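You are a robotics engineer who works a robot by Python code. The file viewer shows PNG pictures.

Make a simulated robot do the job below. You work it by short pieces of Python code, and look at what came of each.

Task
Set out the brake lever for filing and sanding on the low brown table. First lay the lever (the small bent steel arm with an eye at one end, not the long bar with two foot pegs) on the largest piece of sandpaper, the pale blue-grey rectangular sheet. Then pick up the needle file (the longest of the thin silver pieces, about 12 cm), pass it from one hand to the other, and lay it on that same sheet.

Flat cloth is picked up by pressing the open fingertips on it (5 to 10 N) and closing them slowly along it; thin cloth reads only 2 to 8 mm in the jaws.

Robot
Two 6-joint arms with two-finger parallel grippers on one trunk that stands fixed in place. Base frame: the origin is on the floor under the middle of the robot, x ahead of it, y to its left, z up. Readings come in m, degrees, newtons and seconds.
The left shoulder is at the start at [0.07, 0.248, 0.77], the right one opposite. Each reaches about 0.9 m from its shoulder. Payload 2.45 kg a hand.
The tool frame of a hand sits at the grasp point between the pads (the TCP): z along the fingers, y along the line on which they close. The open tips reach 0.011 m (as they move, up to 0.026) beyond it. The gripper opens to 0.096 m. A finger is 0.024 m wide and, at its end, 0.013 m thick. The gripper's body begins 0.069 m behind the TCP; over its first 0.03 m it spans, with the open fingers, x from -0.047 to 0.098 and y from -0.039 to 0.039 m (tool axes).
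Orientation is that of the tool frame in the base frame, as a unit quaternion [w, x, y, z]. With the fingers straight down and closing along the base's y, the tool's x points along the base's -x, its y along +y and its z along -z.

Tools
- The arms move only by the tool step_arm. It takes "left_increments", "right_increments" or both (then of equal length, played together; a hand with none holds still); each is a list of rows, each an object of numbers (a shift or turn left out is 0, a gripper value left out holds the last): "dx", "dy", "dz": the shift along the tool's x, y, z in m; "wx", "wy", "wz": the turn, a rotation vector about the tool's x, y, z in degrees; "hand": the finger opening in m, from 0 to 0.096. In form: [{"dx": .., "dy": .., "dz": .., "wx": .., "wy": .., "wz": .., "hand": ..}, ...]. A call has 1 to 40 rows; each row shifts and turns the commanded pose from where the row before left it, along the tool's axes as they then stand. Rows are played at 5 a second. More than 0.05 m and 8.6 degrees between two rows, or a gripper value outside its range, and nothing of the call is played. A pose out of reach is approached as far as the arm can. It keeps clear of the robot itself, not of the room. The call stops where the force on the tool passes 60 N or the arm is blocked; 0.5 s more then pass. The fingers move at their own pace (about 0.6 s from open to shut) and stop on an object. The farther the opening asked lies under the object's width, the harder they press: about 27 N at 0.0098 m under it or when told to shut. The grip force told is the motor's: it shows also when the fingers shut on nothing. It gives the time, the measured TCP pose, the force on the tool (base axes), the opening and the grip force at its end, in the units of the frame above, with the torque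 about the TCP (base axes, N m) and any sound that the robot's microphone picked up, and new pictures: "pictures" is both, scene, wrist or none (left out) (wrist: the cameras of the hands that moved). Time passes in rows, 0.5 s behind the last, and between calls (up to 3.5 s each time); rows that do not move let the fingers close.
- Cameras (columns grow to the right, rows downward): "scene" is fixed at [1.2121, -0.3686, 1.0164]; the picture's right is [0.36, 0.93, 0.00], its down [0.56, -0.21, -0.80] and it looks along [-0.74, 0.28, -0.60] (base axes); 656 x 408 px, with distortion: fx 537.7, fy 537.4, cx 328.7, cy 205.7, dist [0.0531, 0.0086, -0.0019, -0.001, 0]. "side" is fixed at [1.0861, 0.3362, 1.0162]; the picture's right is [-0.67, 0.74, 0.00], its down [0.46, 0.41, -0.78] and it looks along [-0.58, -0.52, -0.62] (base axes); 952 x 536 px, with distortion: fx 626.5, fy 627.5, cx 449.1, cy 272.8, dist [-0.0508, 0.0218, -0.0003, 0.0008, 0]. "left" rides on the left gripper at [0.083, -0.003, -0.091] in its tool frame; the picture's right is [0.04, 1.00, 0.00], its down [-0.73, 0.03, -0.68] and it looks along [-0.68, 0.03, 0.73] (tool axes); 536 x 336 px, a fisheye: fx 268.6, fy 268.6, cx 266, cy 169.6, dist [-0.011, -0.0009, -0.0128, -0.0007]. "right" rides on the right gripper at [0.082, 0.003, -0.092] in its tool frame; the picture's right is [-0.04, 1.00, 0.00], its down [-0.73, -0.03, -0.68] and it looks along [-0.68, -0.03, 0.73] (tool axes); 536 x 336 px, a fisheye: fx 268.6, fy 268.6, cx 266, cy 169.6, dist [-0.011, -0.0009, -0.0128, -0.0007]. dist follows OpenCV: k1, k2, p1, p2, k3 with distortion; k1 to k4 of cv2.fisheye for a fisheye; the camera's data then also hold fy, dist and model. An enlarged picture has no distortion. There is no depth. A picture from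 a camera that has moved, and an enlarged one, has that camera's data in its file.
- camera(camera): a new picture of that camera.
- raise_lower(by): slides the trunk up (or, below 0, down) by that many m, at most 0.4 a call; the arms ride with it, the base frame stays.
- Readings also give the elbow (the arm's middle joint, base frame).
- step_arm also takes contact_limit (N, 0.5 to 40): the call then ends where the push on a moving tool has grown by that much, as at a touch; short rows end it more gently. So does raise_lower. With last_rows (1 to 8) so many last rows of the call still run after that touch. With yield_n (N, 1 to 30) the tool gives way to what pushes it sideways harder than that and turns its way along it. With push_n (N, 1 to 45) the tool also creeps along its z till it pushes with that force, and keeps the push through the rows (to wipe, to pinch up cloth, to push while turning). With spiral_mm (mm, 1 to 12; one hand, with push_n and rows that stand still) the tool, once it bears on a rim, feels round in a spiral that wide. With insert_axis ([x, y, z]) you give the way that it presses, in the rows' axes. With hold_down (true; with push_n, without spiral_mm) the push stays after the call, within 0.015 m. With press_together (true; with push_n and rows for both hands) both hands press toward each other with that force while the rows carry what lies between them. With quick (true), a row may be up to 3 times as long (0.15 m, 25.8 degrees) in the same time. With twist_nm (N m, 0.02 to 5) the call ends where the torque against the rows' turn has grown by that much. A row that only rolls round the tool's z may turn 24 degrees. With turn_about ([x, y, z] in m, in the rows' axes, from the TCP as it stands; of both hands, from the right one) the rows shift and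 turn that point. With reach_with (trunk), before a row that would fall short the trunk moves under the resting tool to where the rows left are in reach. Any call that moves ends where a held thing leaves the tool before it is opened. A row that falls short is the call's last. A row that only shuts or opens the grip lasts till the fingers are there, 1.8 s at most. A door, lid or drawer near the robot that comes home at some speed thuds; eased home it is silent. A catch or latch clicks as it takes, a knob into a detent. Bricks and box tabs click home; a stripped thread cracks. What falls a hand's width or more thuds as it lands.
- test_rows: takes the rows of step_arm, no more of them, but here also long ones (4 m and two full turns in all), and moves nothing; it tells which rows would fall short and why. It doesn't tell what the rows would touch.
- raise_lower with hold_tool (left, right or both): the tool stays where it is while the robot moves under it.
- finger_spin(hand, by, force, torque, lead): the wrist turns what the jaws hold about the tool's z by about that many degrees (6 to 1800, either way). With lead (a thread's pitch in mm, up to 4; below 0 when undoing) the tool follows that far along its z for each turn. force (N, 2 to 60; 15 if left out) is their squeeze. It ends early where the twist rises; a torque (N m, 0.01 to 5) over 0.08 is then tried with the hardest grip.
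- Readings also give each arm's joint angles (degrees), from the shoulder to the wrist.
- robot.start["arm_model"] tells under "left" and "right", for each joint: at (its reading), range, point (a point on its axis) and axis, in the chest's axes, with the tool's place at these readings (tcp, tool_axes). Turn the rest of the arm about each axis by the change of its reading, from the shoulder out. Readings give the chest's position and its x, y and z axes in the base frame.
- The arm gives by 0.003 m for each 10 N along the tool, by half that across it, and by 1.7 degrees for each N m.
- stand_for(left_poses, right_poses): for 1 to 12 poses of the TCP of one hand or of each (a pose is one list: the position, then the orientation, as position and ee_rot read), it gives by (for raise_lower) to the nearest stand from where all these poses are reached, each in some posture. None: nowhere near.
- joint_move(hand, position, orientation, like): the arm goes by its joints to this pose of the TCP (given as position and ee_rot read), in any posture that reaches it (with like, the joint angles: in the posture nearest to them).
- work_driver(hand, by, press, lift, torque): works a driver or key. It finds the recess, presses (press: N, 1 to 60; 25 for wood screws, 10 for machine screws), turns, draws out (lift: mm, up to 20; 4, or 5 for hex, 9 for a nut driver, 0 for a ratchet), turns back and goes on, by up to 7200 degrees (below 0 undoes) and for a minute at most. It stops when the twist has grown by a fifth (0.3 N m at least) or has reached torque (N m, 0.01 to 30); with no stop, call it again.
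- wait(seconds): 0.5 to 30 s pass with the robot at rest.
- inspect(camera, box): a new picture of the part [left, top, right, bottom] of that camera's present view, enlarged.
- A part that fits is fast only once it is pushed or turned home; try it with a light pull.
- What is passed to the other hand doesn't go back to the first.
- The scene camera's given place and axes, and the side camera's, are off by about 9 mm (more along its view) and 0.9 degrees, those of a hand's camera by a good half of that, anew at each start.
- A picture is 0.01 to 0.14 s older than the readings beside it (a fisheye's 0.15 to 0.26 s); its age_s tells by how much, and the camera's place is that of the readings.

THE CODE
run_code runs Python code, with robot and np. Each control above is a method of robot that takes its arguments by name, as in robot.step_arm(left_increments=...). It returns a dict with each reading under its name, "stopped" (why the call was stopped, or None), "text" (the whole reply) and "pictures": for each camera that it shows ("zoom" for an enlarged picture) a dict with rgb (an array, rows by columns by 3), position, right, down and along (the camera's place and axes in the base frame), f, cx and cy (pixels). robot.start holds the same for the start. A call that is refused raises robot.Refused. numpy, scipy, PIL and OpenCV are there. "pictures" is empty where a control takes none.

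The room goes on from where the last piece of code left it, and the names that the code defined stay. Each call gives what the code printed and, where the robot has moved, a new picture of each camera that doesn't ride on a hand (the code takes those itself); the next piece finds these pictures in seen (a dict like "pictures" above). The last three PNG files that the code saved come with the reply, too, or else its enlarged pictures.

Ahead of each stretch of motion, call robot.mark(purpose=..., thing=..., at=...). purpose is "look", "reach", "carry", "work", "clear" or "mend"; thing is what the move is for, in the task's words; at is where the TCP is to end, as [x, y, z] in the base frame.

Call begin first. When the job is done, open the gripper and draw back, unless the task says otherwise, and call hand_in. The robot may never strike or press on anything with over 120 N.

Request:
begin()

```text
The code runs in /workdir/runs/start0.
time_s: 0.0
left_position: [0.6268, 0.1532, 0.6579]
left_ee_rot: [-0.001, 0.0, 1.0, 0.001]
left_force: [0.3, 0.0, -0.2]
left_torque: [-0.01, 0.0, -0.01]
left_opening: 0.0961
left_finger_force: 0.1
left_joint angles: [136.0, -11.8, 0.0, 79.3, 10.1, -56.3, 2.6]
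left_elbow: [0.3492, 0.1714, 1.0163]
right_position: [0.3544, -0.3036, 0.6556]
right_ee_rot: [-0.002, 0.0, 1.0, 0.001]
right_force: [-0.3, -0.1, 0.0]
right_torque: [-0.01, 0.02, 0.0]
right_opening: 0.096
right_finger_force: 0.0
right_joint angles: [168.3, 19.8, 0.0, 139.5, 143.1, 33.6, -152.2]
right_elbow: [0.1754, -0.3758, 1.1102]
trunk travel left (down, up): [-0.254, 0.586]
chest position: [0.0023, -0.0, 0.7685]
chest axes: [[1.0, 0.0, -0.0034], [0.0, 1.0, 0.0009], [0.0034, -0.0009, 1.0]]
at 0 s; pictures: scene, side
```

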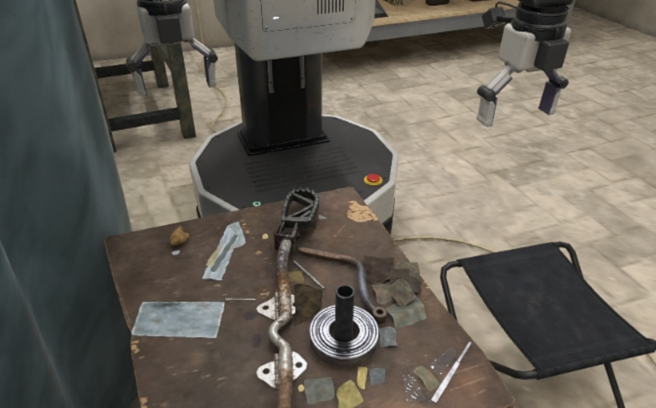

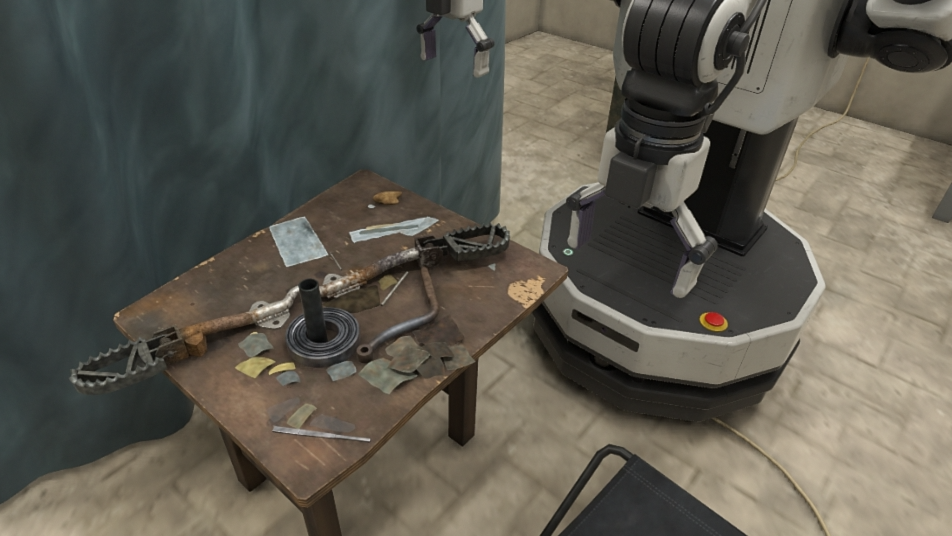

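```python
import json
print(robot.start.keys())
print(json.dumps(robot.start["arm_model"], default=lambda o: np.asarray(o).tolist()))
for k,v in robot.start["pictures"].items():
    print(k, {a:(b if a!='rgb' else b.shape) for a,b in v.items()})
from PIL import Image
def save(p,name):
    Image.fromarray(np.asarray(p['rgb']).astype(np.uint8)).save(name)
z1=robot.inspect(camera="side", box=[330,230,490,390])['pictures']['zoom']
z2=robot.inspect(camera="scene", box=[280,225,420,345])['pictures']['zoom']
z3=robot.inspect(camera="side", box=[240,380,400,470])['pictures']['zoom']
print({a:(b if a!='rgb' else b.shape) for a,b in z1.items()})
```

```text
dict_keys(['stopped', 'text', 'time_s', 'left_position', 'left_ee_rot', 'left_force', 'left_torque', 'left_opening', 'left_finger_force', 'left_joint angles', 'left_elbow', 'right_position', 'right_ee_rot', 'right_force', 'right_torque', 'right_opening', 'right_finger_force', 'right_joint angles', 'right_elbow', 'trunk travel left (down, up)', 'chest position', 'chest axes', 'pictures', 'arm_model'])
{"left": {"at": [135.99, -11.78, 0.0, 79.32, 10.12, -56.34, 2.62], "range": [[-66.0, 170.0], [-23.0, 147.0], [0.0, 0.0], [2.0, 144.0], [-164.0, 164.0], [-115.0, 115.0], [-172.0, 172.0]], "point": [[0.0674, 0.1766, 0.0003], [0.0674, 0.2489, 0.0003], [0.1438, 0.226, 0.0799], [0.3444, 0.1724, 0.2443], [0.4441, 0.1624, 0.2151], [0.6207, 0.1543, 0.0989], [0.621, 0.1543, 0.0439]], "axis": [[0.0, -1.0, 0.0009], [-0.7216, 0.0006, 0.6923], [0.0, 0.0, 0.0], [0.1413, 0.9791, 0.1464], [-0.8347, 0.0383, 0.5494], [-0.0455, -0.999, 0.0005], [-0.0059, 0.0008, 1.0]], "slides": [false, false, false, false, false, false, false], "tcp": [0.6219, 0.1542, -0.1077], "tool_axes": [[-1.0, -0.0002, -0.0059], [-0.0002, 1.0, -0.0008], [0.0059, -0.0008, -1.0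]]}, "right": {"at": [168.31, 19.83, 0.0, 139.48, 143.12, 33.58, -152.22], "range": [[-66.0, 170.0], [-23.0, 147.0], [0.0, 0.0], [2.0, 144.0], [-164.0, 164.0], [-115.0, 115.0], [-172.0, 172.0]], "point": [[0.0674, -0.1752, 0.0006], [0.0674, -0.2475, 0.0007], [0.0885, -0.2857, 0.1047], [0.1682, -0.3747, 0.341], [0.2443, -0.3559, 0.2722], [0.3489, -0.3015, 0.0965], [0.3492, -0.3016, 0.0415]], "axis": [[0.0, -1.0, 0.0009], [0.9799, -0.0002, -0.1994], [0.0, 0.0, 0.0], [0.0676, 0.941, 0.3316], [0.4941, 0.2572, -0.8305], [-0.4661, 0.8847, -0.0033], [0.0057, -0.0007, -1.0]], "slides": [false, false, false, false, false, false, false], "tcp": [0.35, -0.3017, -0.1101], "tool_axes": [[-1.0, 0.0, -0.0057], [0.0, 1.0, -0.0007], [0.0057, -0.0007, -1.0]]}}
scene {'position': array([ 1.2121, -0.3686,  1.0164]), 'right': array([0.356 , 0.9345, 0.    ]), 'down': array([ 0.5641, -0.2149, -0.7973]), 'along': array([-0.745 ,  0.2839, -0.6036]), 'f': 537.7, 'cx': 328.7, 'cy': 205.7, 'fy': 537.4, 'dist': array([ 0.0531,  0.0086, -0.0019, -0.001 ,  0.    ]), 'model': 'radial', 'age_s': 0.084, 'rgb': (408, 656, 3)}
right {'position': array([ 0.2737, -0.299 ,  0.7502]), 'right': array([0.0409, 0.9992, 0.002 ]), 'down': array([ 0.7346, -0.0314,  0.6778]), 'along': array([ 0.6773, -0.0262, -0.7353]), 'f': 268.6, 'cx': 266.0, 'cy': 169.6, 'fy': 268.6, 'dist': array([-0.011 , -0.0009, -0.0128, -0.0007]), 'model': 'fisheye', 'age_s': 0.223, 'rgb': (336, 536, 3)}
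left {'position': array([0.5447, 0.1499, 0.7499]), 'right': array([-0.0403,  0.9992,  0.0021]), 'down': array([0.7347, 0.0282, 0.6777]), 'along': array([ 0.6772,  0.0289, -0.7352]), 'f': 268.6, 'cx': 266.0, 'cy': 169.6, 'fy': 268.6, 'dist': array([-0.011 , -0.0009, -0.0128, -0.0007]), 'model': 'fisheye', 'age_s': 0.24, 'rgb': (336, 536, 3)}
side {'position': array([1.0861, 0.3362, 1.0162]), 'right': array([-0.6675,  0.7446,  0.    ]), 'down': array([ 0.4622,  0.4143, -0.7841]), 'along': array([-0.5838, -0.5234, -0.6207]), 'f': 626.5, 'cx': 449.1, 'cy': 272.8, 'fy': 627.5, 'dist': array([-0.0508,  0.0218, -0.0003,  0.0008,  0.    ]), 'model': 'radial', 'age_s': 0.09, 'rgb': (536, 952, 3)}
{'position': array([1.0861, 0.3362, 1.0162]), 'right': array([-0.6675,  0.7446,  0.    ]), 'down': array([ 0.4622,  0.4143, -0.7841]), 'along': array([-0.5838, -0.5234, -0.6207]), 'f': 2098.0, 'cx': 607.6, 'cy': 143.2, 'age_s': 0.09, 'rgb': (537, 952, 3)}
at 0 s; pictures: 002_zoom.png, 003_zoom.png, 004_zoom.png
```

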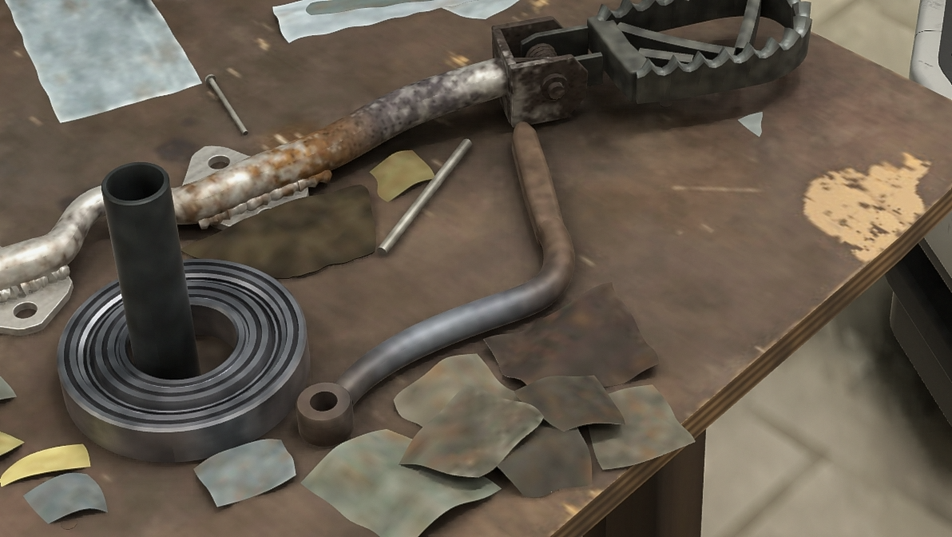

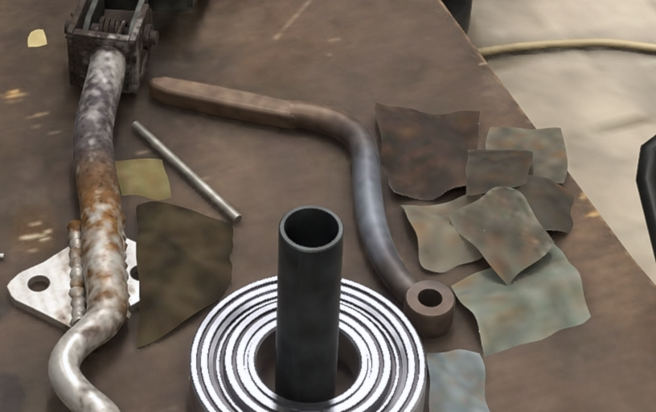

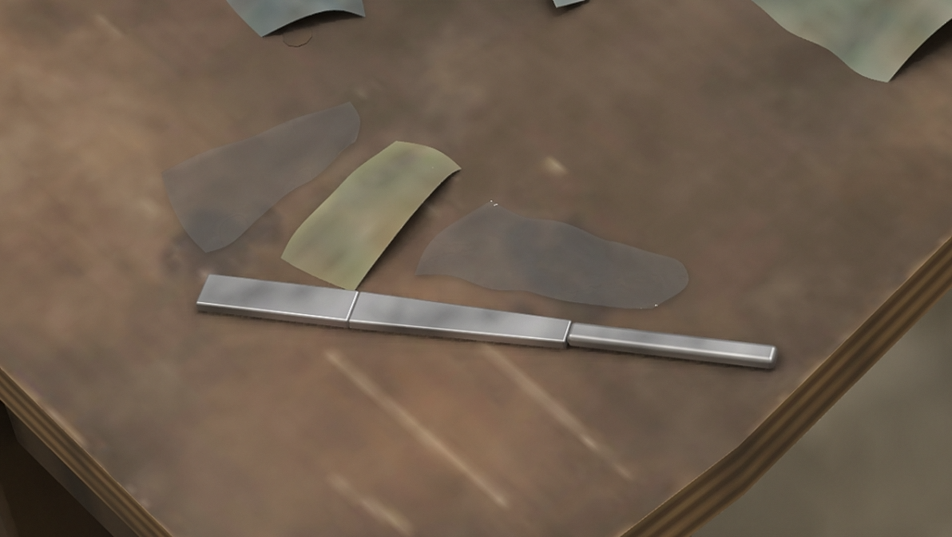

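```python
z4=robot.inspect(camera="scene", box=[390,325,500,408])['pictures']['zoom']
z5=robot.inspect(camera="scene", box=[115,275,265,365])['pictures']['zoom']
z6=robot.inspect(camera="side", box=[240,200,380,280])['pictures']['zoom']
for z in (z2,z3,z4,z5,z6): print({a:(b if a!='rgb' else b.shape) for a,b in z.items()})
```

```text
{'position': array([ 1.2121, -0.3686,  1.0164]), 'right': array([0.356 , 0.9345, 0.    ]), 'down': array([ 0.5641, -0.2149, -0.7973]), 'along': array([-0.745 ,  0.2839, -0.6036]), 'f': 1847.2, 'cx': 254.9, 'cy': -66.3, 'age_s': 0.084, 'rgb': (412, 656, 3)}
{'position': array([1.0861, 0.3362, 1.0162]), 'right': array([-0.6675,  0.7446,  0.    ]), 'down': array([ 0.4622,  0.4143, -0.7841]), 'along': array([-0.5838, -0.5234, -0.6207]), 'f': 3664.0, 'cx': 1238.2, 'cy': -627.4, 'age_s': 0.09, 'rgb': (537, 952, 3)}
{'position': array([ 1.2121, -0.3686,  1.0164]), 'right': array([0.356 , 0.9345, 0.    ]), 'down': array([ 0.5641, -0.2149, -0.7973]), 'along': array([-0.745 ,  0.2839, -0.6036]), 'f': 2682.4, 'cx': -248.9, 'cy': -592.3, 'age_s': 0.084, 'rgb': (412, 656, 3)}
{'position': array([ 1.2121, -0.3686,  1.0164]), 'right': array([0.356 , 0.9345, 0.    ]), 'down': array([ 0.5641, -0.2149, -0.7973]), 'along': array([-0.745 ,  0.2839, -0.6036]), 'f': 2380.1, 'cx': 936.5, 'cy': -298.2, 'age_s': 0.084, 'rgb': (412, 656, 3)}
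{'position': array([1.0861, 0.3362, 1.0162]), 'right': array([-0.6675,  0.7446,  0.    ]), 'down': array([ 0.4622,  0.4143, -0.7841]), 'along': array([-0.5838, -0.5234, -0.6207]), 'f': 4182.3, 'cx': 1409.7, 'cy': 488.1, 'age_s': 0.09, 'rgb': (537, 952, 3)}
at 0 s; pictures: 005_zoom.png, 006_zoom.png, 007_zoom.png
```

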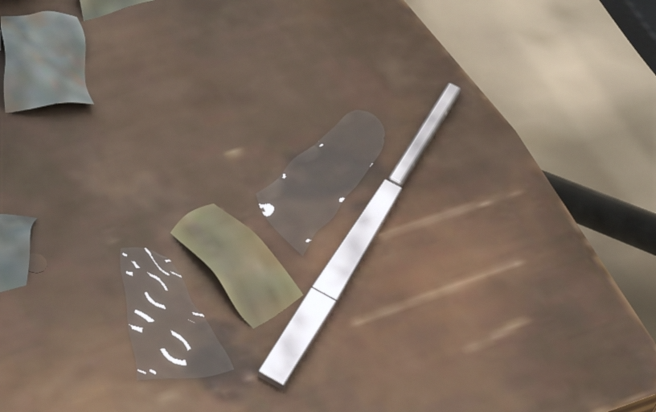

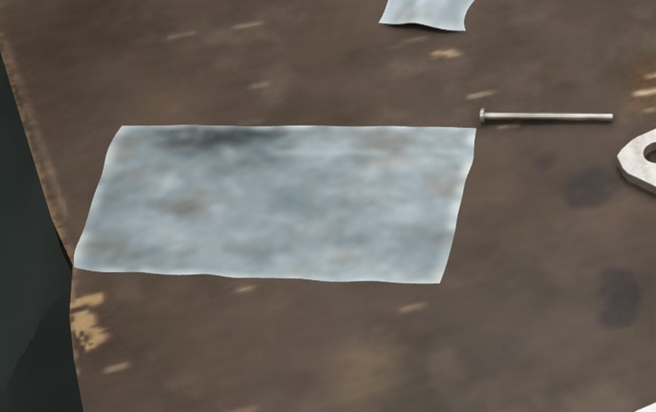

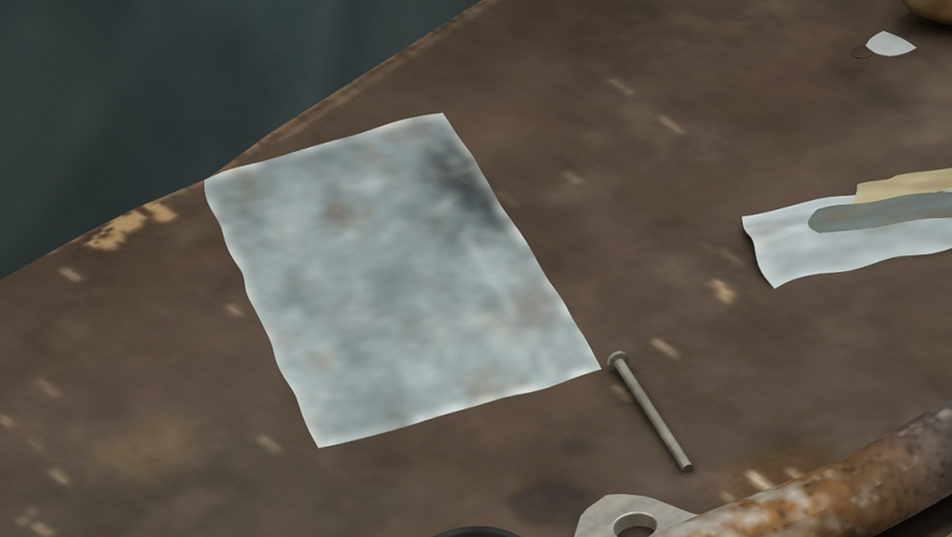

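```python
pl=robot.camera(camera="left")['pictures']['left']
pr=robot.camera(camera="right")['pictures']['right']
def save(p,name,s=1):
    im=Image.fromarray(np.asarray(p['rgb']).astype(np.uint8))
    if s!=1: im=im.resize((im.width*s,im.height*s),Image.LANCZOS)
    im.save(name)
save(pl,'l.png',2); save(pr,'r.png',2)
```

```text
at 0 s; pictures: l.png, r.png
```

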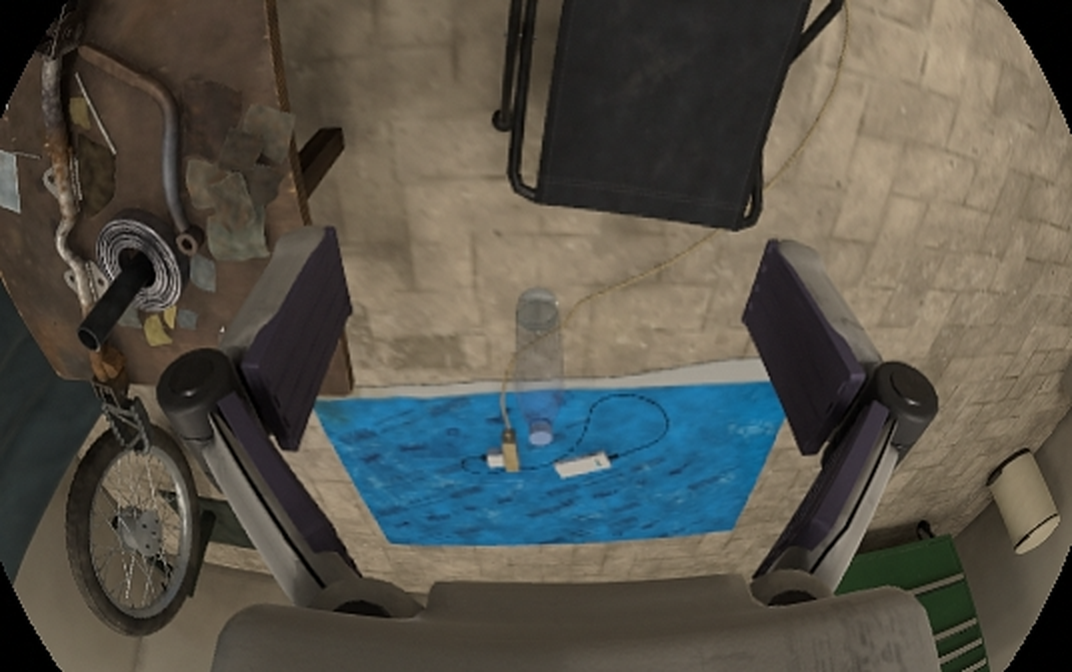

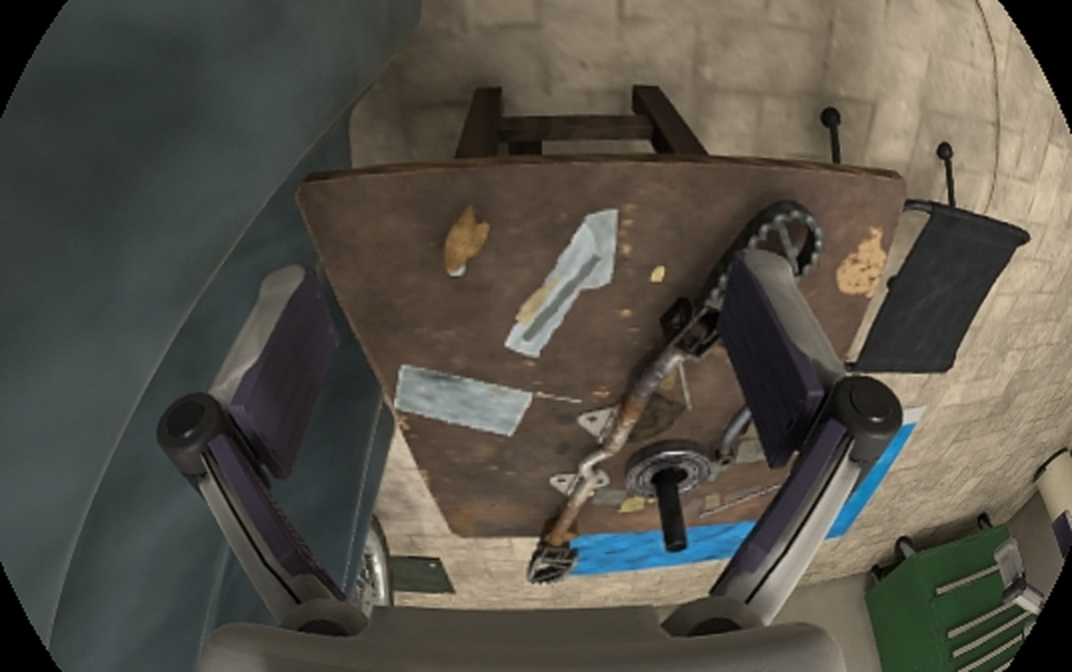

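```python
import cv2
from scipy.spatial.transform import Rotation as Rot
def ray(p,u,v):
    fx=p['f']; fy=p.get('fy',fx)
    K=np.array([[fx,0,p['cx']],[0,fy,p['cy']],[0,0,1.]])
    pt=np.array([[[u,v]]],dtype=np.float64)
    m=p.get('model')
    if m=='fisheye': n=cv2.fisheye.undistortPoints(pt,K,np.asarray(p['dist'],float))[0,0]
    elif m=='radial': n=cv2.undistortPoints(pt,K,np.asarray(p['dist'],float))[0,0]
    else: n=np.array([(u-p['cx'])/fx,(v-p['cy'])/fy])
    d=n[0]*np.asarray(p['right'])+n[1]*np.asarray(p['down'])+np.asarray(p['along'])
    return np.asarray(p['position'],float), d/np.linalg.norm(d)
def proj(p,X):
    X=np.atleast_2d(X).astype(float)-np.asarray(p['position'])
    c=np.stack([X@np.asarray(p['right']),X@np.asarray(p['down']),X@np.asarray(p['along'])],1)
    fx=p['f']; fy=p.get('fy',fx)
    K=np.array([[fx,0,p['cx']],[0,fy,p['cy']],[0,0,1.]])
    m=p.get('model')
    if m=='fisheye': o=cv2.fisheye.projectPoints(c[None],np.zeros(3),np.zeros(3),K,np.asarray(p['dist'],float))[0][0]
    elif m=='radial': o=cv2.projectPoints(c,np.zeros(3),np.zeros(3),K,np.asarray(p['dist'],float))[0][:,0]
    else: o=np.stack([c[:,0]/c[:,2]*fx+p['cx'],c[:,1]/c[:,2]*fy+p['cy']],1)
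    return o
def tri(obs):
    A=np.zeros((3,3));b=np.zeros(3);rs=[]
    for p,u,v in obs:
        o,d=ray(p,u,v);M=np.eye(3)-np.outer(d,d);A+=M;b+=M@o;rs.append((o,M))
    X=np.linalg.solve(A,b)
    return X,[round(float(np.linalg.norm(M@(X-o))),4) for o,M in rs]
def onz(p,u,v,z):
    o,d=ray(p,u,v);return o+d*(z-o[2])/d[2]
np.set_printoptions(precision=4,suppress=True)
pts={
'sheetA':[(z5,122,126),(z6,443,113),(pr,401/2,366/2)],
'sheetB':[(z5,476,128),(z6,601,369),(pr,532/2,393/2)],
'sheetC':[(z5,440,283),(z6,319,447),(pr,512/2,436/2)],
'sheetD':[(z5,74,267),(z6,205,180),(pr,394/2,408/2)],
'nailtip':[(z5,613,118),(z6,688,469)],
'eye':[(z1,324,401),(z2,429,297),(pl,187/2,243/2)],
'levertip':[(z1,524,127),(z2,153,86)],
'pin1':[(z1,468,142),(z2,135,124),(pl,77/2,74/2)],
'pin2':[(z1,382,250),(z2,239,219),(pl,115/2,153/2)],
'tube':[(z1,136,182),(z2,311,227),(pl,89/2,338/2)],
'fileW':[(z3,203,290),(z4,272,378)],
'fileT':[(z3,775,353),(z4,455,86)],
'filemid':[(z3,568,331),(z4,394,182)],
'filemid2':[(z3,354,306),(z4,324,293)],
}
for k,o in pts.items():
    print(k,tri(o[:2]), tri(o) if len(o)>2 else '')
```

```text
sheetA (array([ 0.6007, -0.4281,  0.4346]), [0.0095, 0.0095]) (array([ 0.5977, -0.4283,  0.431 ]), [0.009, 0.0104, 0.0034])
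sheetB (array([ 0.6412, -0.3184,  0.4322]), [0.0094, 0.0094]) (array([ 0.6386, -0.3171,  0.4292]), [0.0092, 0.0103, 0.0045])
sheetC (array([ 0.7025, -0.3427,  0.4331]), [0.0088, 0.0088]) (array([ 0.7008, -0.3404,  0.4306]), [0.0086, 0.01, 0.0054])
sheetD (array([ 0.6577, -0.4479,  0.4351]), [0.0088, 0.0088]) (array([ 0.6546, -0.4482,  0.431 ]), [0.0082, 0.01, 0.0038])
nailtip (array([ 0.6526, -0.2747,  0.4321]), [0.0097, 0.0097]) 
eye (array([ 0.7464, -0.118 ,  0.4413]), [0.0091, 0.0091]) (array([ 0.7433, -0.1174,  0.4366]), [0.0101, 0.0089, 0.0032])
levertip (array([ 0.572 , -0.1807,  0.4356]), [0.0116, 0.0116]) 
pin1 (array([ 0.5916, -0.196 ,  0.4318]), [0.0106, 0.0106]) (array([ 0.5852, -0.1968,  0.4259]), [0.011, 0.0114, 0.0033])
pin2 (array([ 0.6665, -0.1722,  0.4316]), [0.0103, 0.0103]) (array([ 0.6611, -0.1729,  0.426 ]), [0.0106, 0.011, 0.0031])
tube (array([ 0.7698, -0.1816,  0.5284]), [0.0086, 0.0086]) (array([ 0.7672, -0.1818,  0.5246]), [0.0095, 0.0084, 0.0026])
fileW (array([ 0.8931, -0.1131,  0.4291]), [0.0075, 0.0075]) 
fileT (array([ 0.8291, -0.0196,  0.4268]), [0.0089, 0.0089]) 
filemid (array([ 0.852 , -0.053 ,  0.4278]), [0.0081, 0.0081]) 
filemid2 (array([ 0.8759, -0.0883,  0.4286]), [0.0078, 0.0078])
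at 0 s; pictures: none, as the robot has not moved
```

```python
zl1=robot.inspect(camera="left", box=[0,10,170,180])['pictures']['zoom']
zr1=robot.inspect(camera="right", box=[180,150,320,240])['pictures']['zoom']
zr2=robot.inspect(camera="right", box=[270,170,410,290])['pictures']['zoom']
for z in (zl1,zr1,zr2): print({a:(b if a!='rgb' else b.shape) for a,b in z.items()})
save(zl1,'a.png',2);save(zr1,'b.png',2);save(zr2,'c.png',2)
```

```text
{'position': array([0.5447, 0.1499, 0.7499]), 'right': array([-0.0403,  0.9992,  0.0021]), 'down': array([0.7347, 0.0282, 0.6777]), 'along': array([ 0.6772,  0.0289, -0.7352]), 'f': 242.8, 'cx': 520.4, 'cy': 520.4, 'age_s': 0.24, 'rgb': (536, 536, 3)}
{'position': array([ 0.2737, -0.299 ,  0.7502]), 'right': array([0.0409, 0.9992, 0.002 ]), 'down': array([ 0.7346, -0.0314,  0.6778]), 'along': array([ 0.6773, -0.0262, -0.7353]), 'f': 975.4, 'cx': 332.0, 'cy': 169.0, 'age_s': 0.223, 'rgb': (536, 536, 3)}
{'position': array([ 0.2737, -0.299 ,  0.7502]), 'right': array([0.0409, 0.9992, 0.002 ]), 'down': array([ 0.7346, -0.0314,  0.6778]), 'along': array([ 0.6773, -0.0262, -0.7353]), 'f': 842.2, 'cx': -12.7, 'cy': 37.8, 'age_s': 0.223, 'rgb': (536, 536, 3)}
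at 0 s; pictures: a.png, b.png, c.png
```

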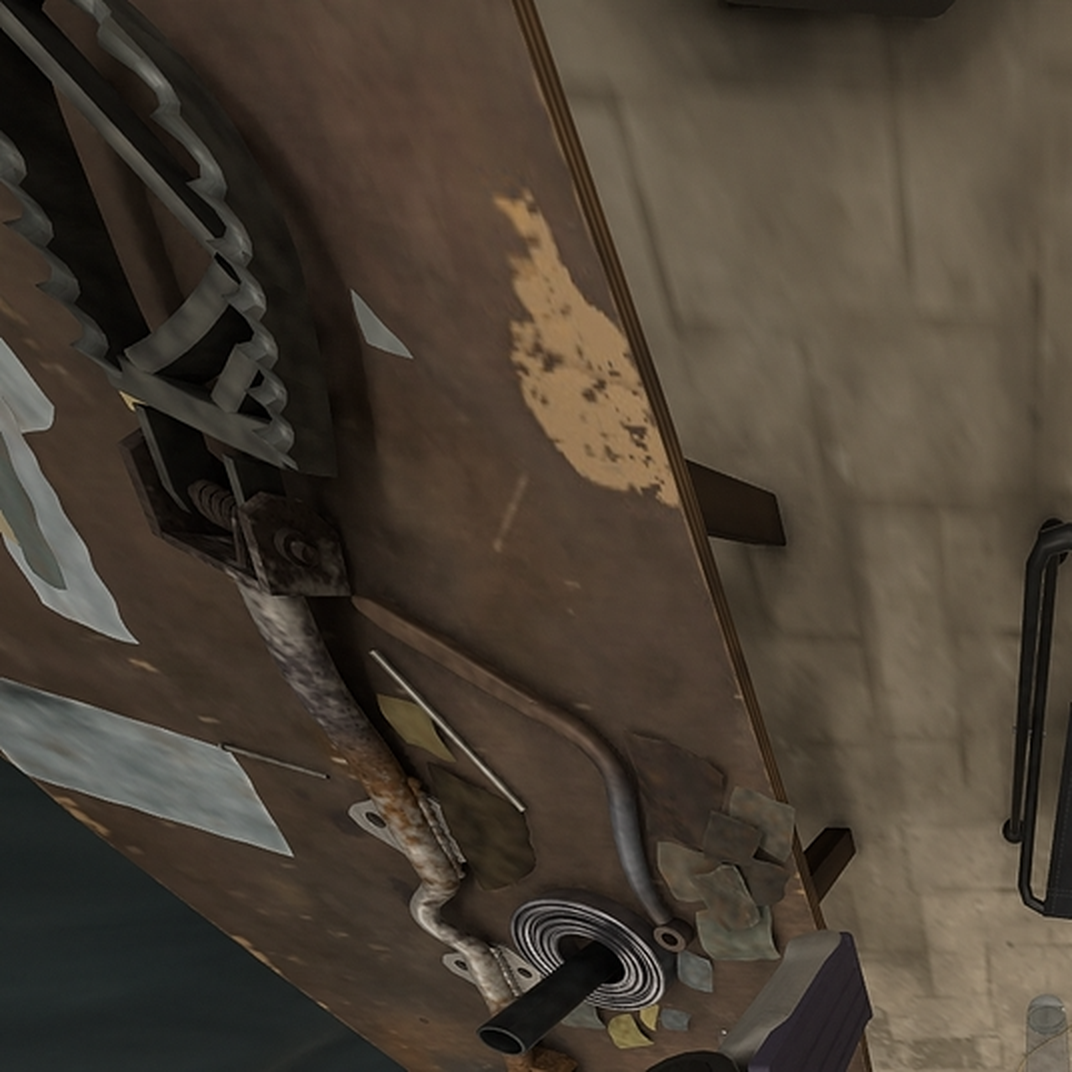

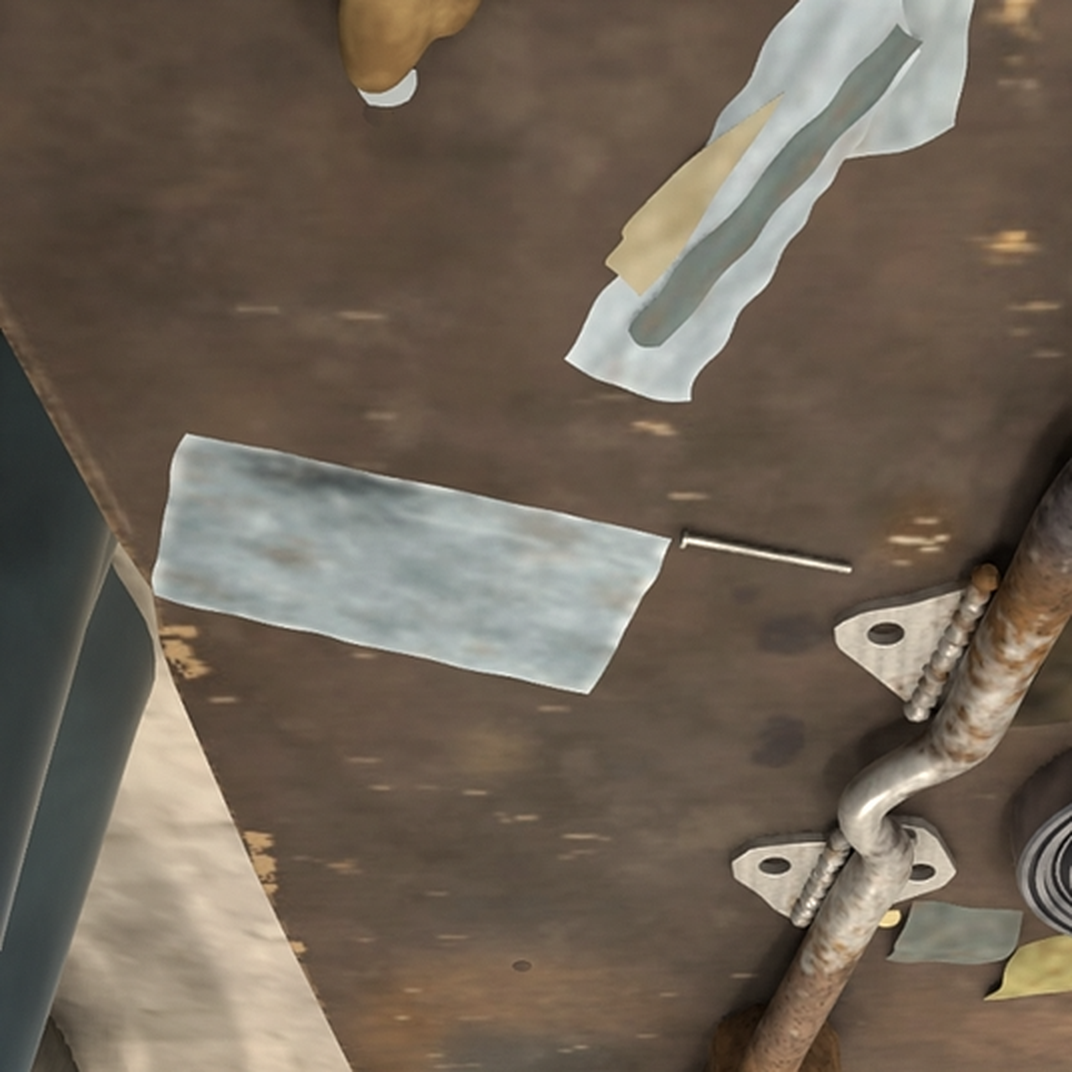

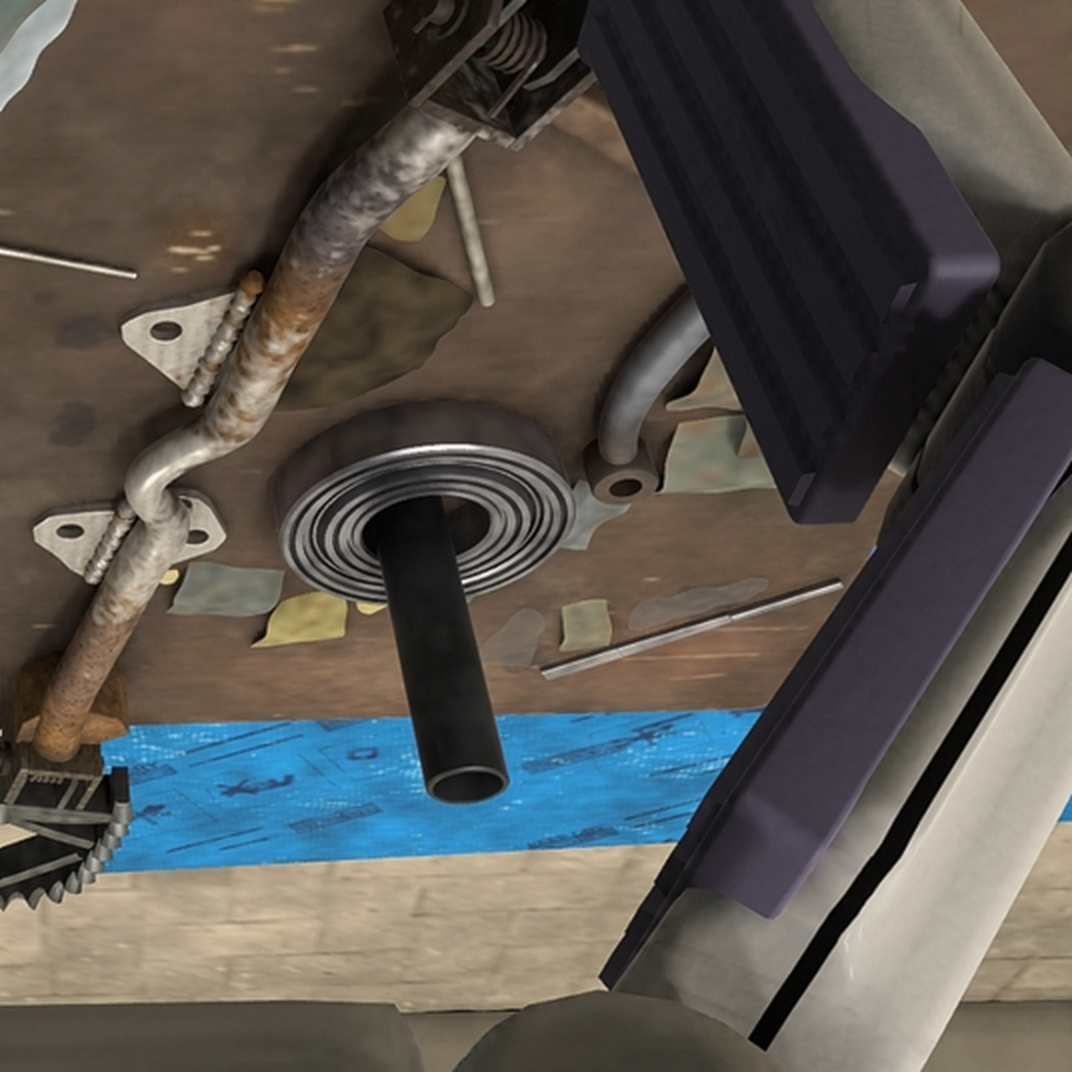

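```python
zf1=robot.inspect(camera="scene", box=[460,50,580,135])['pictures']['zoom']
zf2=robot.inspect(camera="scene", box=[115,25,235,105])['pictures']['zoom']
zf3=robot.inspect(camera="side", box=[540,170,750,310])['pictures']['zoom']
```

```text
at 0 s; pictures: 013_zoom.png, 014_zoom.png, 015_zoom.png
```

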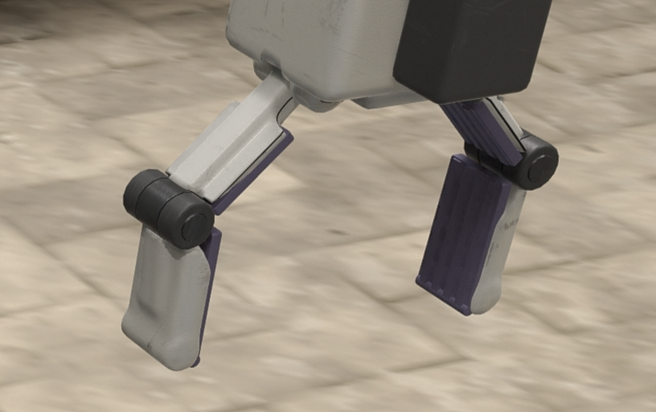

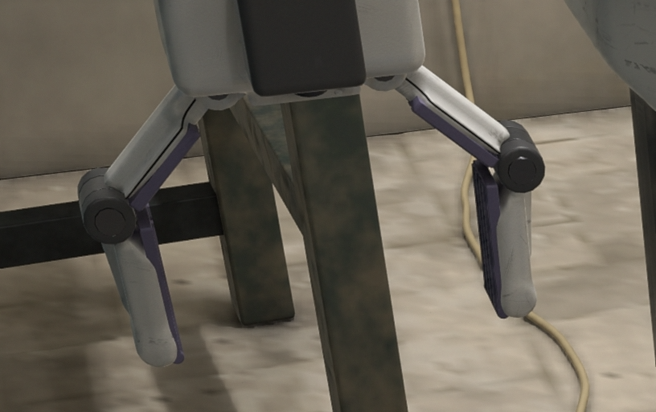

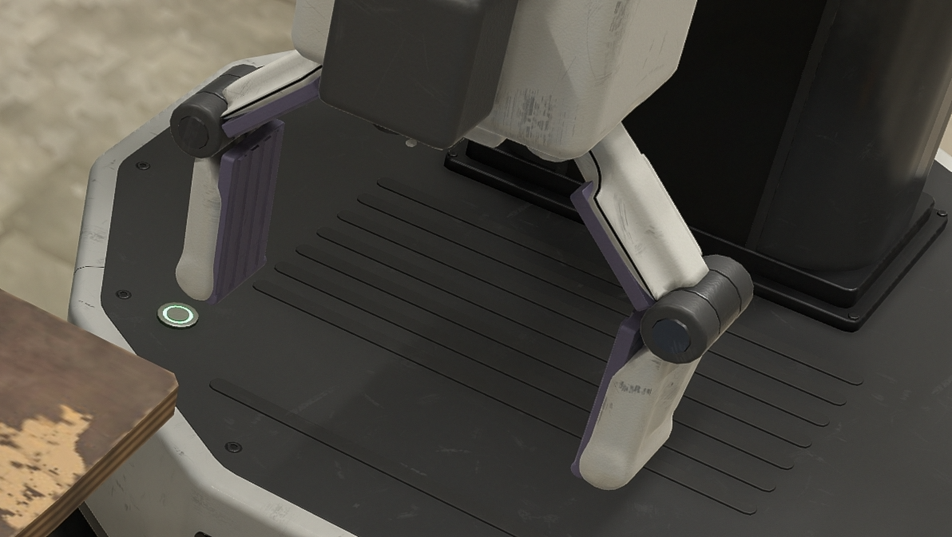

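```python
zf4=robot.inspect(camera="side", box=[380,0,540,90])['pictures']['zoom']
zt1=robot.inspect(camera="side", box=[330,150,590,320])['pictures']['zoom']
zt2=robot.inspect(camera="scene", box=[90,160,400,300])['pictures']['zoom']
```

```text
at 0 s; pictures: 016_zoom.png, 017_zoom.png, 018_zoom.png
```

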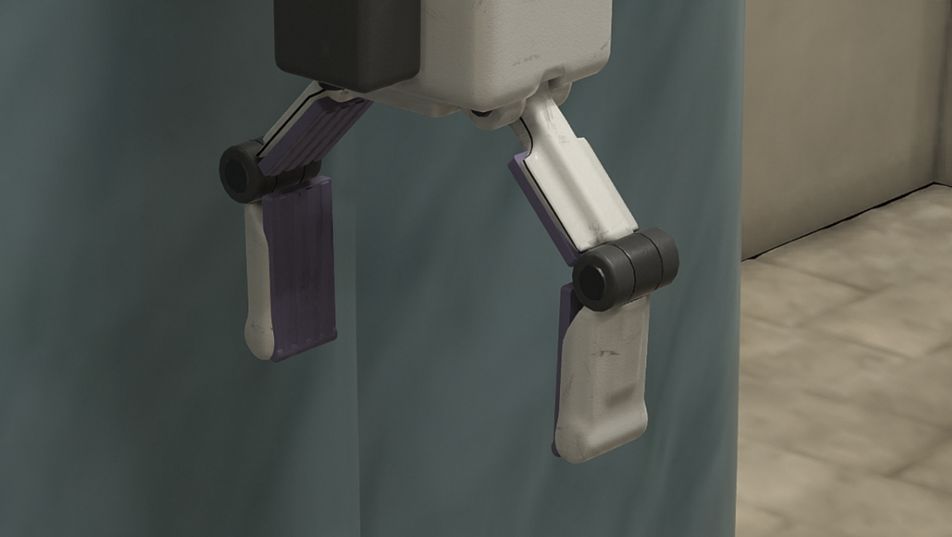

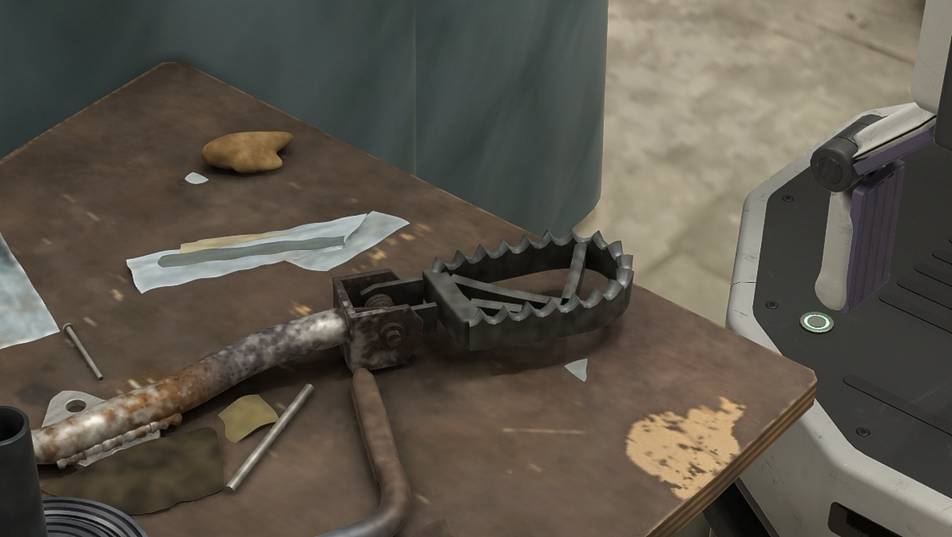

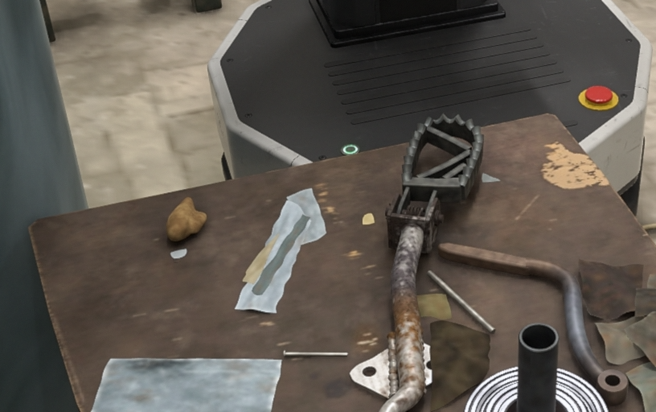

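```python
zk={}
for nm,cam,box in [('l1','left',[70,165,130,225]),('l2','left',[420,170,480,230]),('r1','right',[65,185,125,245]),('r2','right',[405,175,465,235])]:
    zk[nm]=robot.inspect(camera=cam, box=box)['pictures']['zoom']
    print(nm,zk[nm]['rgb'].shape)
Image.fromarray(np.vstack([np.hstack([zk['l1']['rgb'],zk['l2']['rgb']]),np.hstack([zk['r1']['rgb'],zk['r2']['rgb']])]).astype(np.uint8)).save('k.png')
```

```text
l1 (536, 536, 3)
l2 (536, 536, 3)
r1 (536, 536, 3)
r2 (536, 536, 3)
at 0 s; pictures: k.png
```

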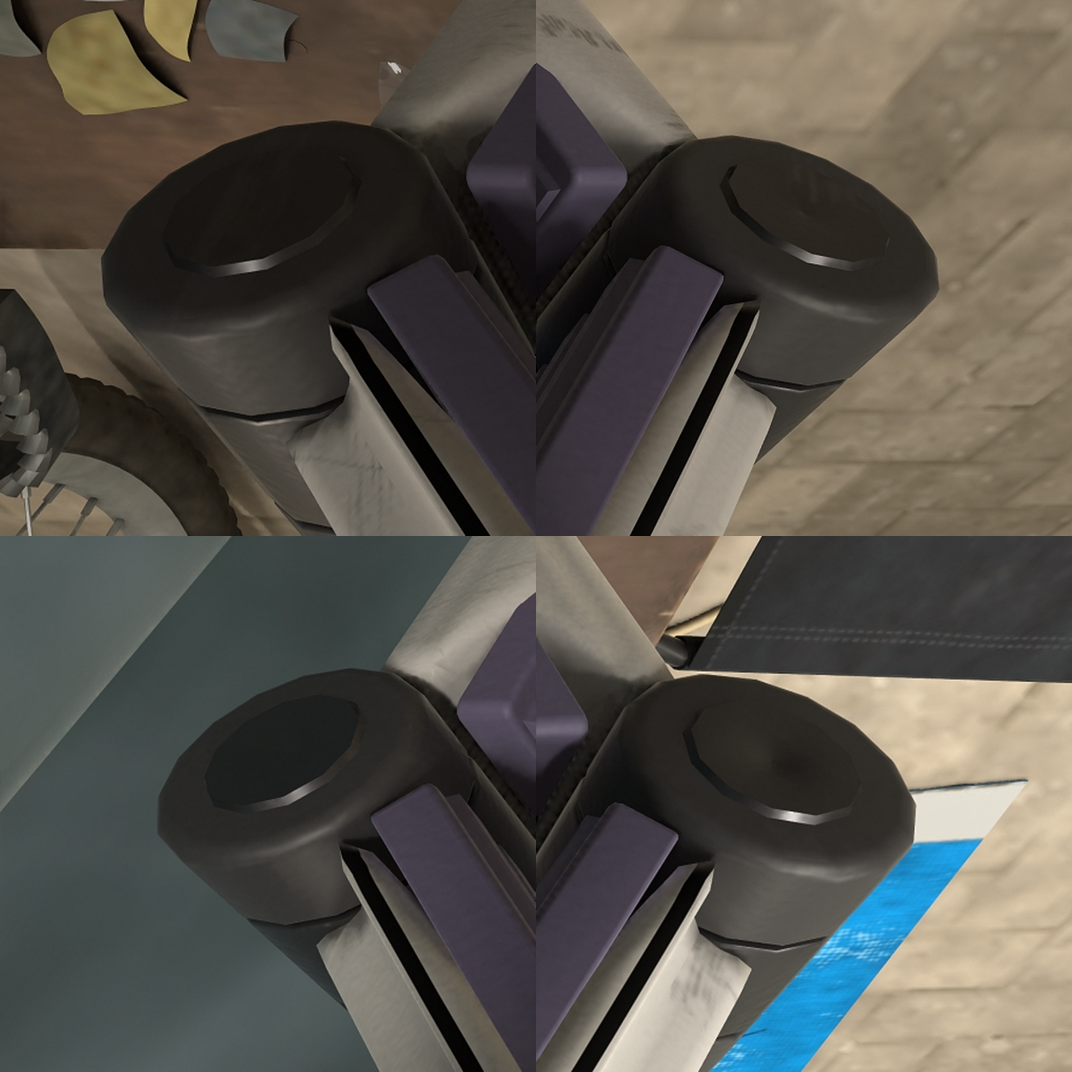

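```python
from scipy.optimize import least_squares
def q2R(q): return Rot.from_quat([q[1],q[2],q[3],q[0]]).as_matrix()
def R2q(R):
    q=Rot.from_matrix(R).as_quat(); return [float(q[3]),float(q[0]),float(q[1]),float(q[2])]
S=robot.start
POSE0={h:(np.array(S[h+'_position']),q2R(S[h+'_ee_rot'])) for h in('left','right')}
def tag(c,*ps):
    for p in ps: p['cam']=c
tag('side',z1,z3,z6,zf3,zf4,zt1);tag('scene',z2,z4,z5,zf1,zf2,zt2);tag('left',pl,zl1,zk['l1'],zk['l2']);tag('right',pr,zr1,zr2,zk['r1'],zk['r2'])
def h(p,u,v): return (p,(u+.5)/2-.5,(v+.5)/2-.5)
pts={
'sheetA':[(z5,122,126),(z6,443,113),h(zr1,187,434)],
'sheetB':[(z5,476,128),(z6,601,369),h(zr1,671,539)],
'sheetC':[(z5,440,283),(z6,319,447),h(zr1,589,694),h(zl1,293,856)],
'sheetD':[(z5,74,267),(z6,205,180),h(zr1,154,593)],
'nailtip':[(z5,613,118),(z6,688,469),h(zr1,851,569),h(zl1,327,777)],
'eye':[(z1,324,401),(z2,429,297),h(zl1,670,938),h(zr2,625,487)],
'pin1':[(z1,468,142),(z2,135,124),h(zl1,373,652)],
'pin2':[(z1,382,250),(z2,239,219),h(zl1,522,809),h(zr2,488,303)],
'tube':[(z1,136,182),(z2,311,227),h(zl1,502,1040),h(zr2,467,784)],
'hole':[(z1,219,161),(z2,38,283),h(zl1,375,820),h(zr1,886,634)],
'fileW':[(z3,203,289),(z4,272,378),h(zr2,544,676)],
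'fileT':[(z3,775,352),(z4,455,86),h(zr2,840,585)],
'filemid':[(z3,568,331),(z4,394,182),h(zr2,730,619)],
'filemid2':[(z3,354,306),(z4,324,293)],
'strip1':[(z6,742,217),(z5,379,23),h(zr1,565,359)],
'strip2':[(z6,775,288),(z5,465,31),h(zr1,691,401),h(zl1,138,643)],
'tri':[(z1,761,136),(zt2,501,180),h(zl1,413,358)],
'button':[(zf3,178,314),(zt2,350,149)],
'green':[(z3,461,168),(z4,215,204),h(zr2,607,600)],
'grn2':[(z1,302,483),(z2,452,286)],
}
# finger observations: (pic,u,v,pose,sx,sy,kind)
L0,R0=POSE0['left'],POSE0['right']
fobs=[(zf1,197,226,L0,-1,-1,'k'),(zf1,541,167,L0,-1,1,'k'),(zf1,468,316,L0,-1,1,'p'),(zf1,417,282,L0,1,1,'p'),
(zf2,109,221,R0,-1,-1,'k'),(zf2,522,171,R0,-1,1,'k'),
(zf3,193,131,L0,-1,-1,'k'),(zf3,671,335,L0,-1,1,'k'),(zf3,216,305,L0,-1,-1,'p'),(zf3,266,265,L0,1,-1,'p'),
(zf4,235,176,R0,-1,-1,'k'),(zf4,592,283,R0,-1,1,'k'),(zf4,276,362,R0,-1,-1,'p'),(zf4,337,337,R0,1,-1,'p'),
(zk['l1'],263,205,L0,1,-1,'k'),(zk['l2'],806-536,209,L0,1,1,'k'),(zk['r1'],284,749-536,R0,1,-1,'k'),(zk['r2'],775-536,759-536,R0,1,1,'k')]
CAMS=['scene','side','left','right']
def corr(p,c):
    A=np.stack([p['right'],p['down'],p['along']],1)
    U,_,Vt=np.linalg.svd(A);A=U@Vt
    B=A@Rot.from_rotvec(c[3:]).as_matrix()
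    q=dict(p);q['position']=np.asarray(p['position'])+A@c[:3];q['right'],q['down'],q['along']=B.T
    return q
def solve(verbose=True):
    global CAL,P3,G
    names=list(pts)
    x0=np.concatenate([np.zeros(24),[0.014,0.058,-0.04,0.011,0.048,0.011]]+[tri(pts[n])[0] for n in names])
    def res(x,show=False):
        cal={c:x[6*i:6*i+6] for i,c in enumerate(CAMS)};g=x[24:30];r=[]
        for c in CAMS:
            s=1 if c in('scene','side') else .6
            r+=list(cal[c][:3]/(np.array([.006,.006,.009])*s))+list(cal[c][3:]/np.radians(.6*s))
        r+=[(g[3]-.011)/.001,(g[4]-.048)/.001,(g[5]-.011)/.001]
        for i,n in enumerate(names):
            X=x[30+3*i:33+3*i]
            for p,u,v in pts[n]:
                e=proj(corr(p,cal[p['cam']]),X)[0]-[u,v]
                sg=np.hypot(1.0,p['f']*0.0007)
                r+=list(e/sg)
                if show and np.linalg.norm(e/sg)>2: print(n,p['cam'],e)
        for p,u,v,(t,R),sx,sy,k in fobs:
            gg=g[:3] if k=='k' else g[3:]
            X=t+R@(gg*[sx,sy,1])
            e=proj(corr(p,cal[p['cam']]),X)[0]-[u,v]
            sg=np.hypot(1.5,p['f']*0.0007/np.linalg.norm(X-p['position']))
            r+=list(e/sg)
            if show: print('f',p['cam'],k,e)
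        return np.array(r)
    o=least_squares(res,x0,x_scale=0.01,loss='soft_l1')
    x=o.x;res(x,verbose)
    cov=np.linalg.inv(o.jac.T@o.jac);sd=np.sqrt(np.diag(cov))
    CAL={c:x[6*i:6*i+6] for i,c in enumerate(CAMS)};G=x[24:30]
    P3={n:x[30+3*i:33+3*i] for i,n in enumerate(names)}
    print('cost',o.cost,'G',G)
    for c in CAMS: print(c,CAL[c][:3],np.degrees(CAL[c][3:]))
    for i,n in enumerate(names): print(n,P3[n],sd[30+3*i:33+3*i])
solve()
def C(p): return corr(p,CAL[p['cam']])
```

```text
grn2 side [ 1.0069 -8.6242]
grn2 scene [ 0.8804 76.2696]
f scene k [-0.1672  0.3743]
f scene k [1.9735 0.4856]
f scene p [-1.8951 -1.3549]
f scene p [-0.6406 -0.1765]
f scene k [0.1045 0.7675]
f scene k [-0.1149 -0.4787]
f side k [0.0463 0.5947]
f side k [1.6425 0.0365]
f side p [-1.1088  0.4086]
f side p [-0.7706 -1.0843]
f side k [-0.0097 -0.4877]
f side k [-0.8442 -1.3628]
f side p [1.4653 0.3383]
f side p [0.0017 1.486 ]
f left k [0.6295 1.2432]
f left k [-1.3723  0.972 ]
f right k [ 0.9831 -1.4742]
f right k [-0.7177 -0.0936]
cost 62.46967827154709 G [ 0.0136  0.0612 -0.0368  0.012   0.0488  0.0107]
scene [-0.0003 -0.0012  0.0048] [ 0.8462  0.1971 -0.6125]
side [-0.0015  0.003   0.0085] [-0.573   0.3223  0.0553]
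left [-0.0052  0.006   0.0109] [-0.0051 -0.0868  0.5307]
right [-0.0004 -0.0027  0.0072] [-0.4093  0.3117 -0.0701]
sheetA [ 0.5953 -0.4194  0.4294] [0.0011 0.0009 0.0016]
sheetB [ 0.6367 -0.3093  0.4294] [0.0011 0.0008 0.0015]
sheetC [ 0.6976 -0.3333  0.4297] [0.0011 0.0009 0.0016]
sheetD [ 0.6518 -0.4392  0.4293] [0.0011 0.0009 0.0017]
nailtip [ 0.6485 -0.2655  0.4304] [0.0011 0.0008 0.0015]
eye [ 0.7434 -0.1089  0.4432] [0.0011 0.0008 0.0016]
pin1 [ 0.5889 -0.187   0.4318] [0.0011 0.0008 0.0015]
pin2 [ 0.6631 -0.1632  0.4322] [0.0011 0.0008 0.0015]
tube [ 0.7656 -0.1732  0.5272] [0.001  0.0008 0.0016]
hole [ 0.6711 -0.2561  0.4333] [0.0011 0.0008 0.0015]
fileW [ 0.8889 -0.1033  0.4318] [0.0012 0.001  0.0019]
fileT [ 0.8263 -0.0111  0.432 ] [0.0012 0.0009 0.0017]
filemid [ 0.8487 -0.0439  0.432 ] [0.0012 0.0009 0.0017]
filemid2 [ 0.872  -0.0787  0.4318] [0.0013 0.001  0.0019]
strip1 [ 0.5754 -0.3308  0.4291] [0.0011 0.0008 0.0015]
strip2 [ 0.5895 -0.3033  0.4292] [0.0011 0.0008 0.0014]
tri [ 0.498  -0.0955  0.4297] [0.0011 0.0009 0.0015]
button [ 0.1741 -0.1535  0.2537] [0.0035 0.0015 0.003 ]
green [ 0.8369 -0.0906  0.43  ] [0.0012 0.0009 0.0018]
grn2 [ 0.7606 -0.1045  0.4203] [0.0019 0.0011 0.0097]
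at 0 s; pictures: none, as the robot has not moved
```

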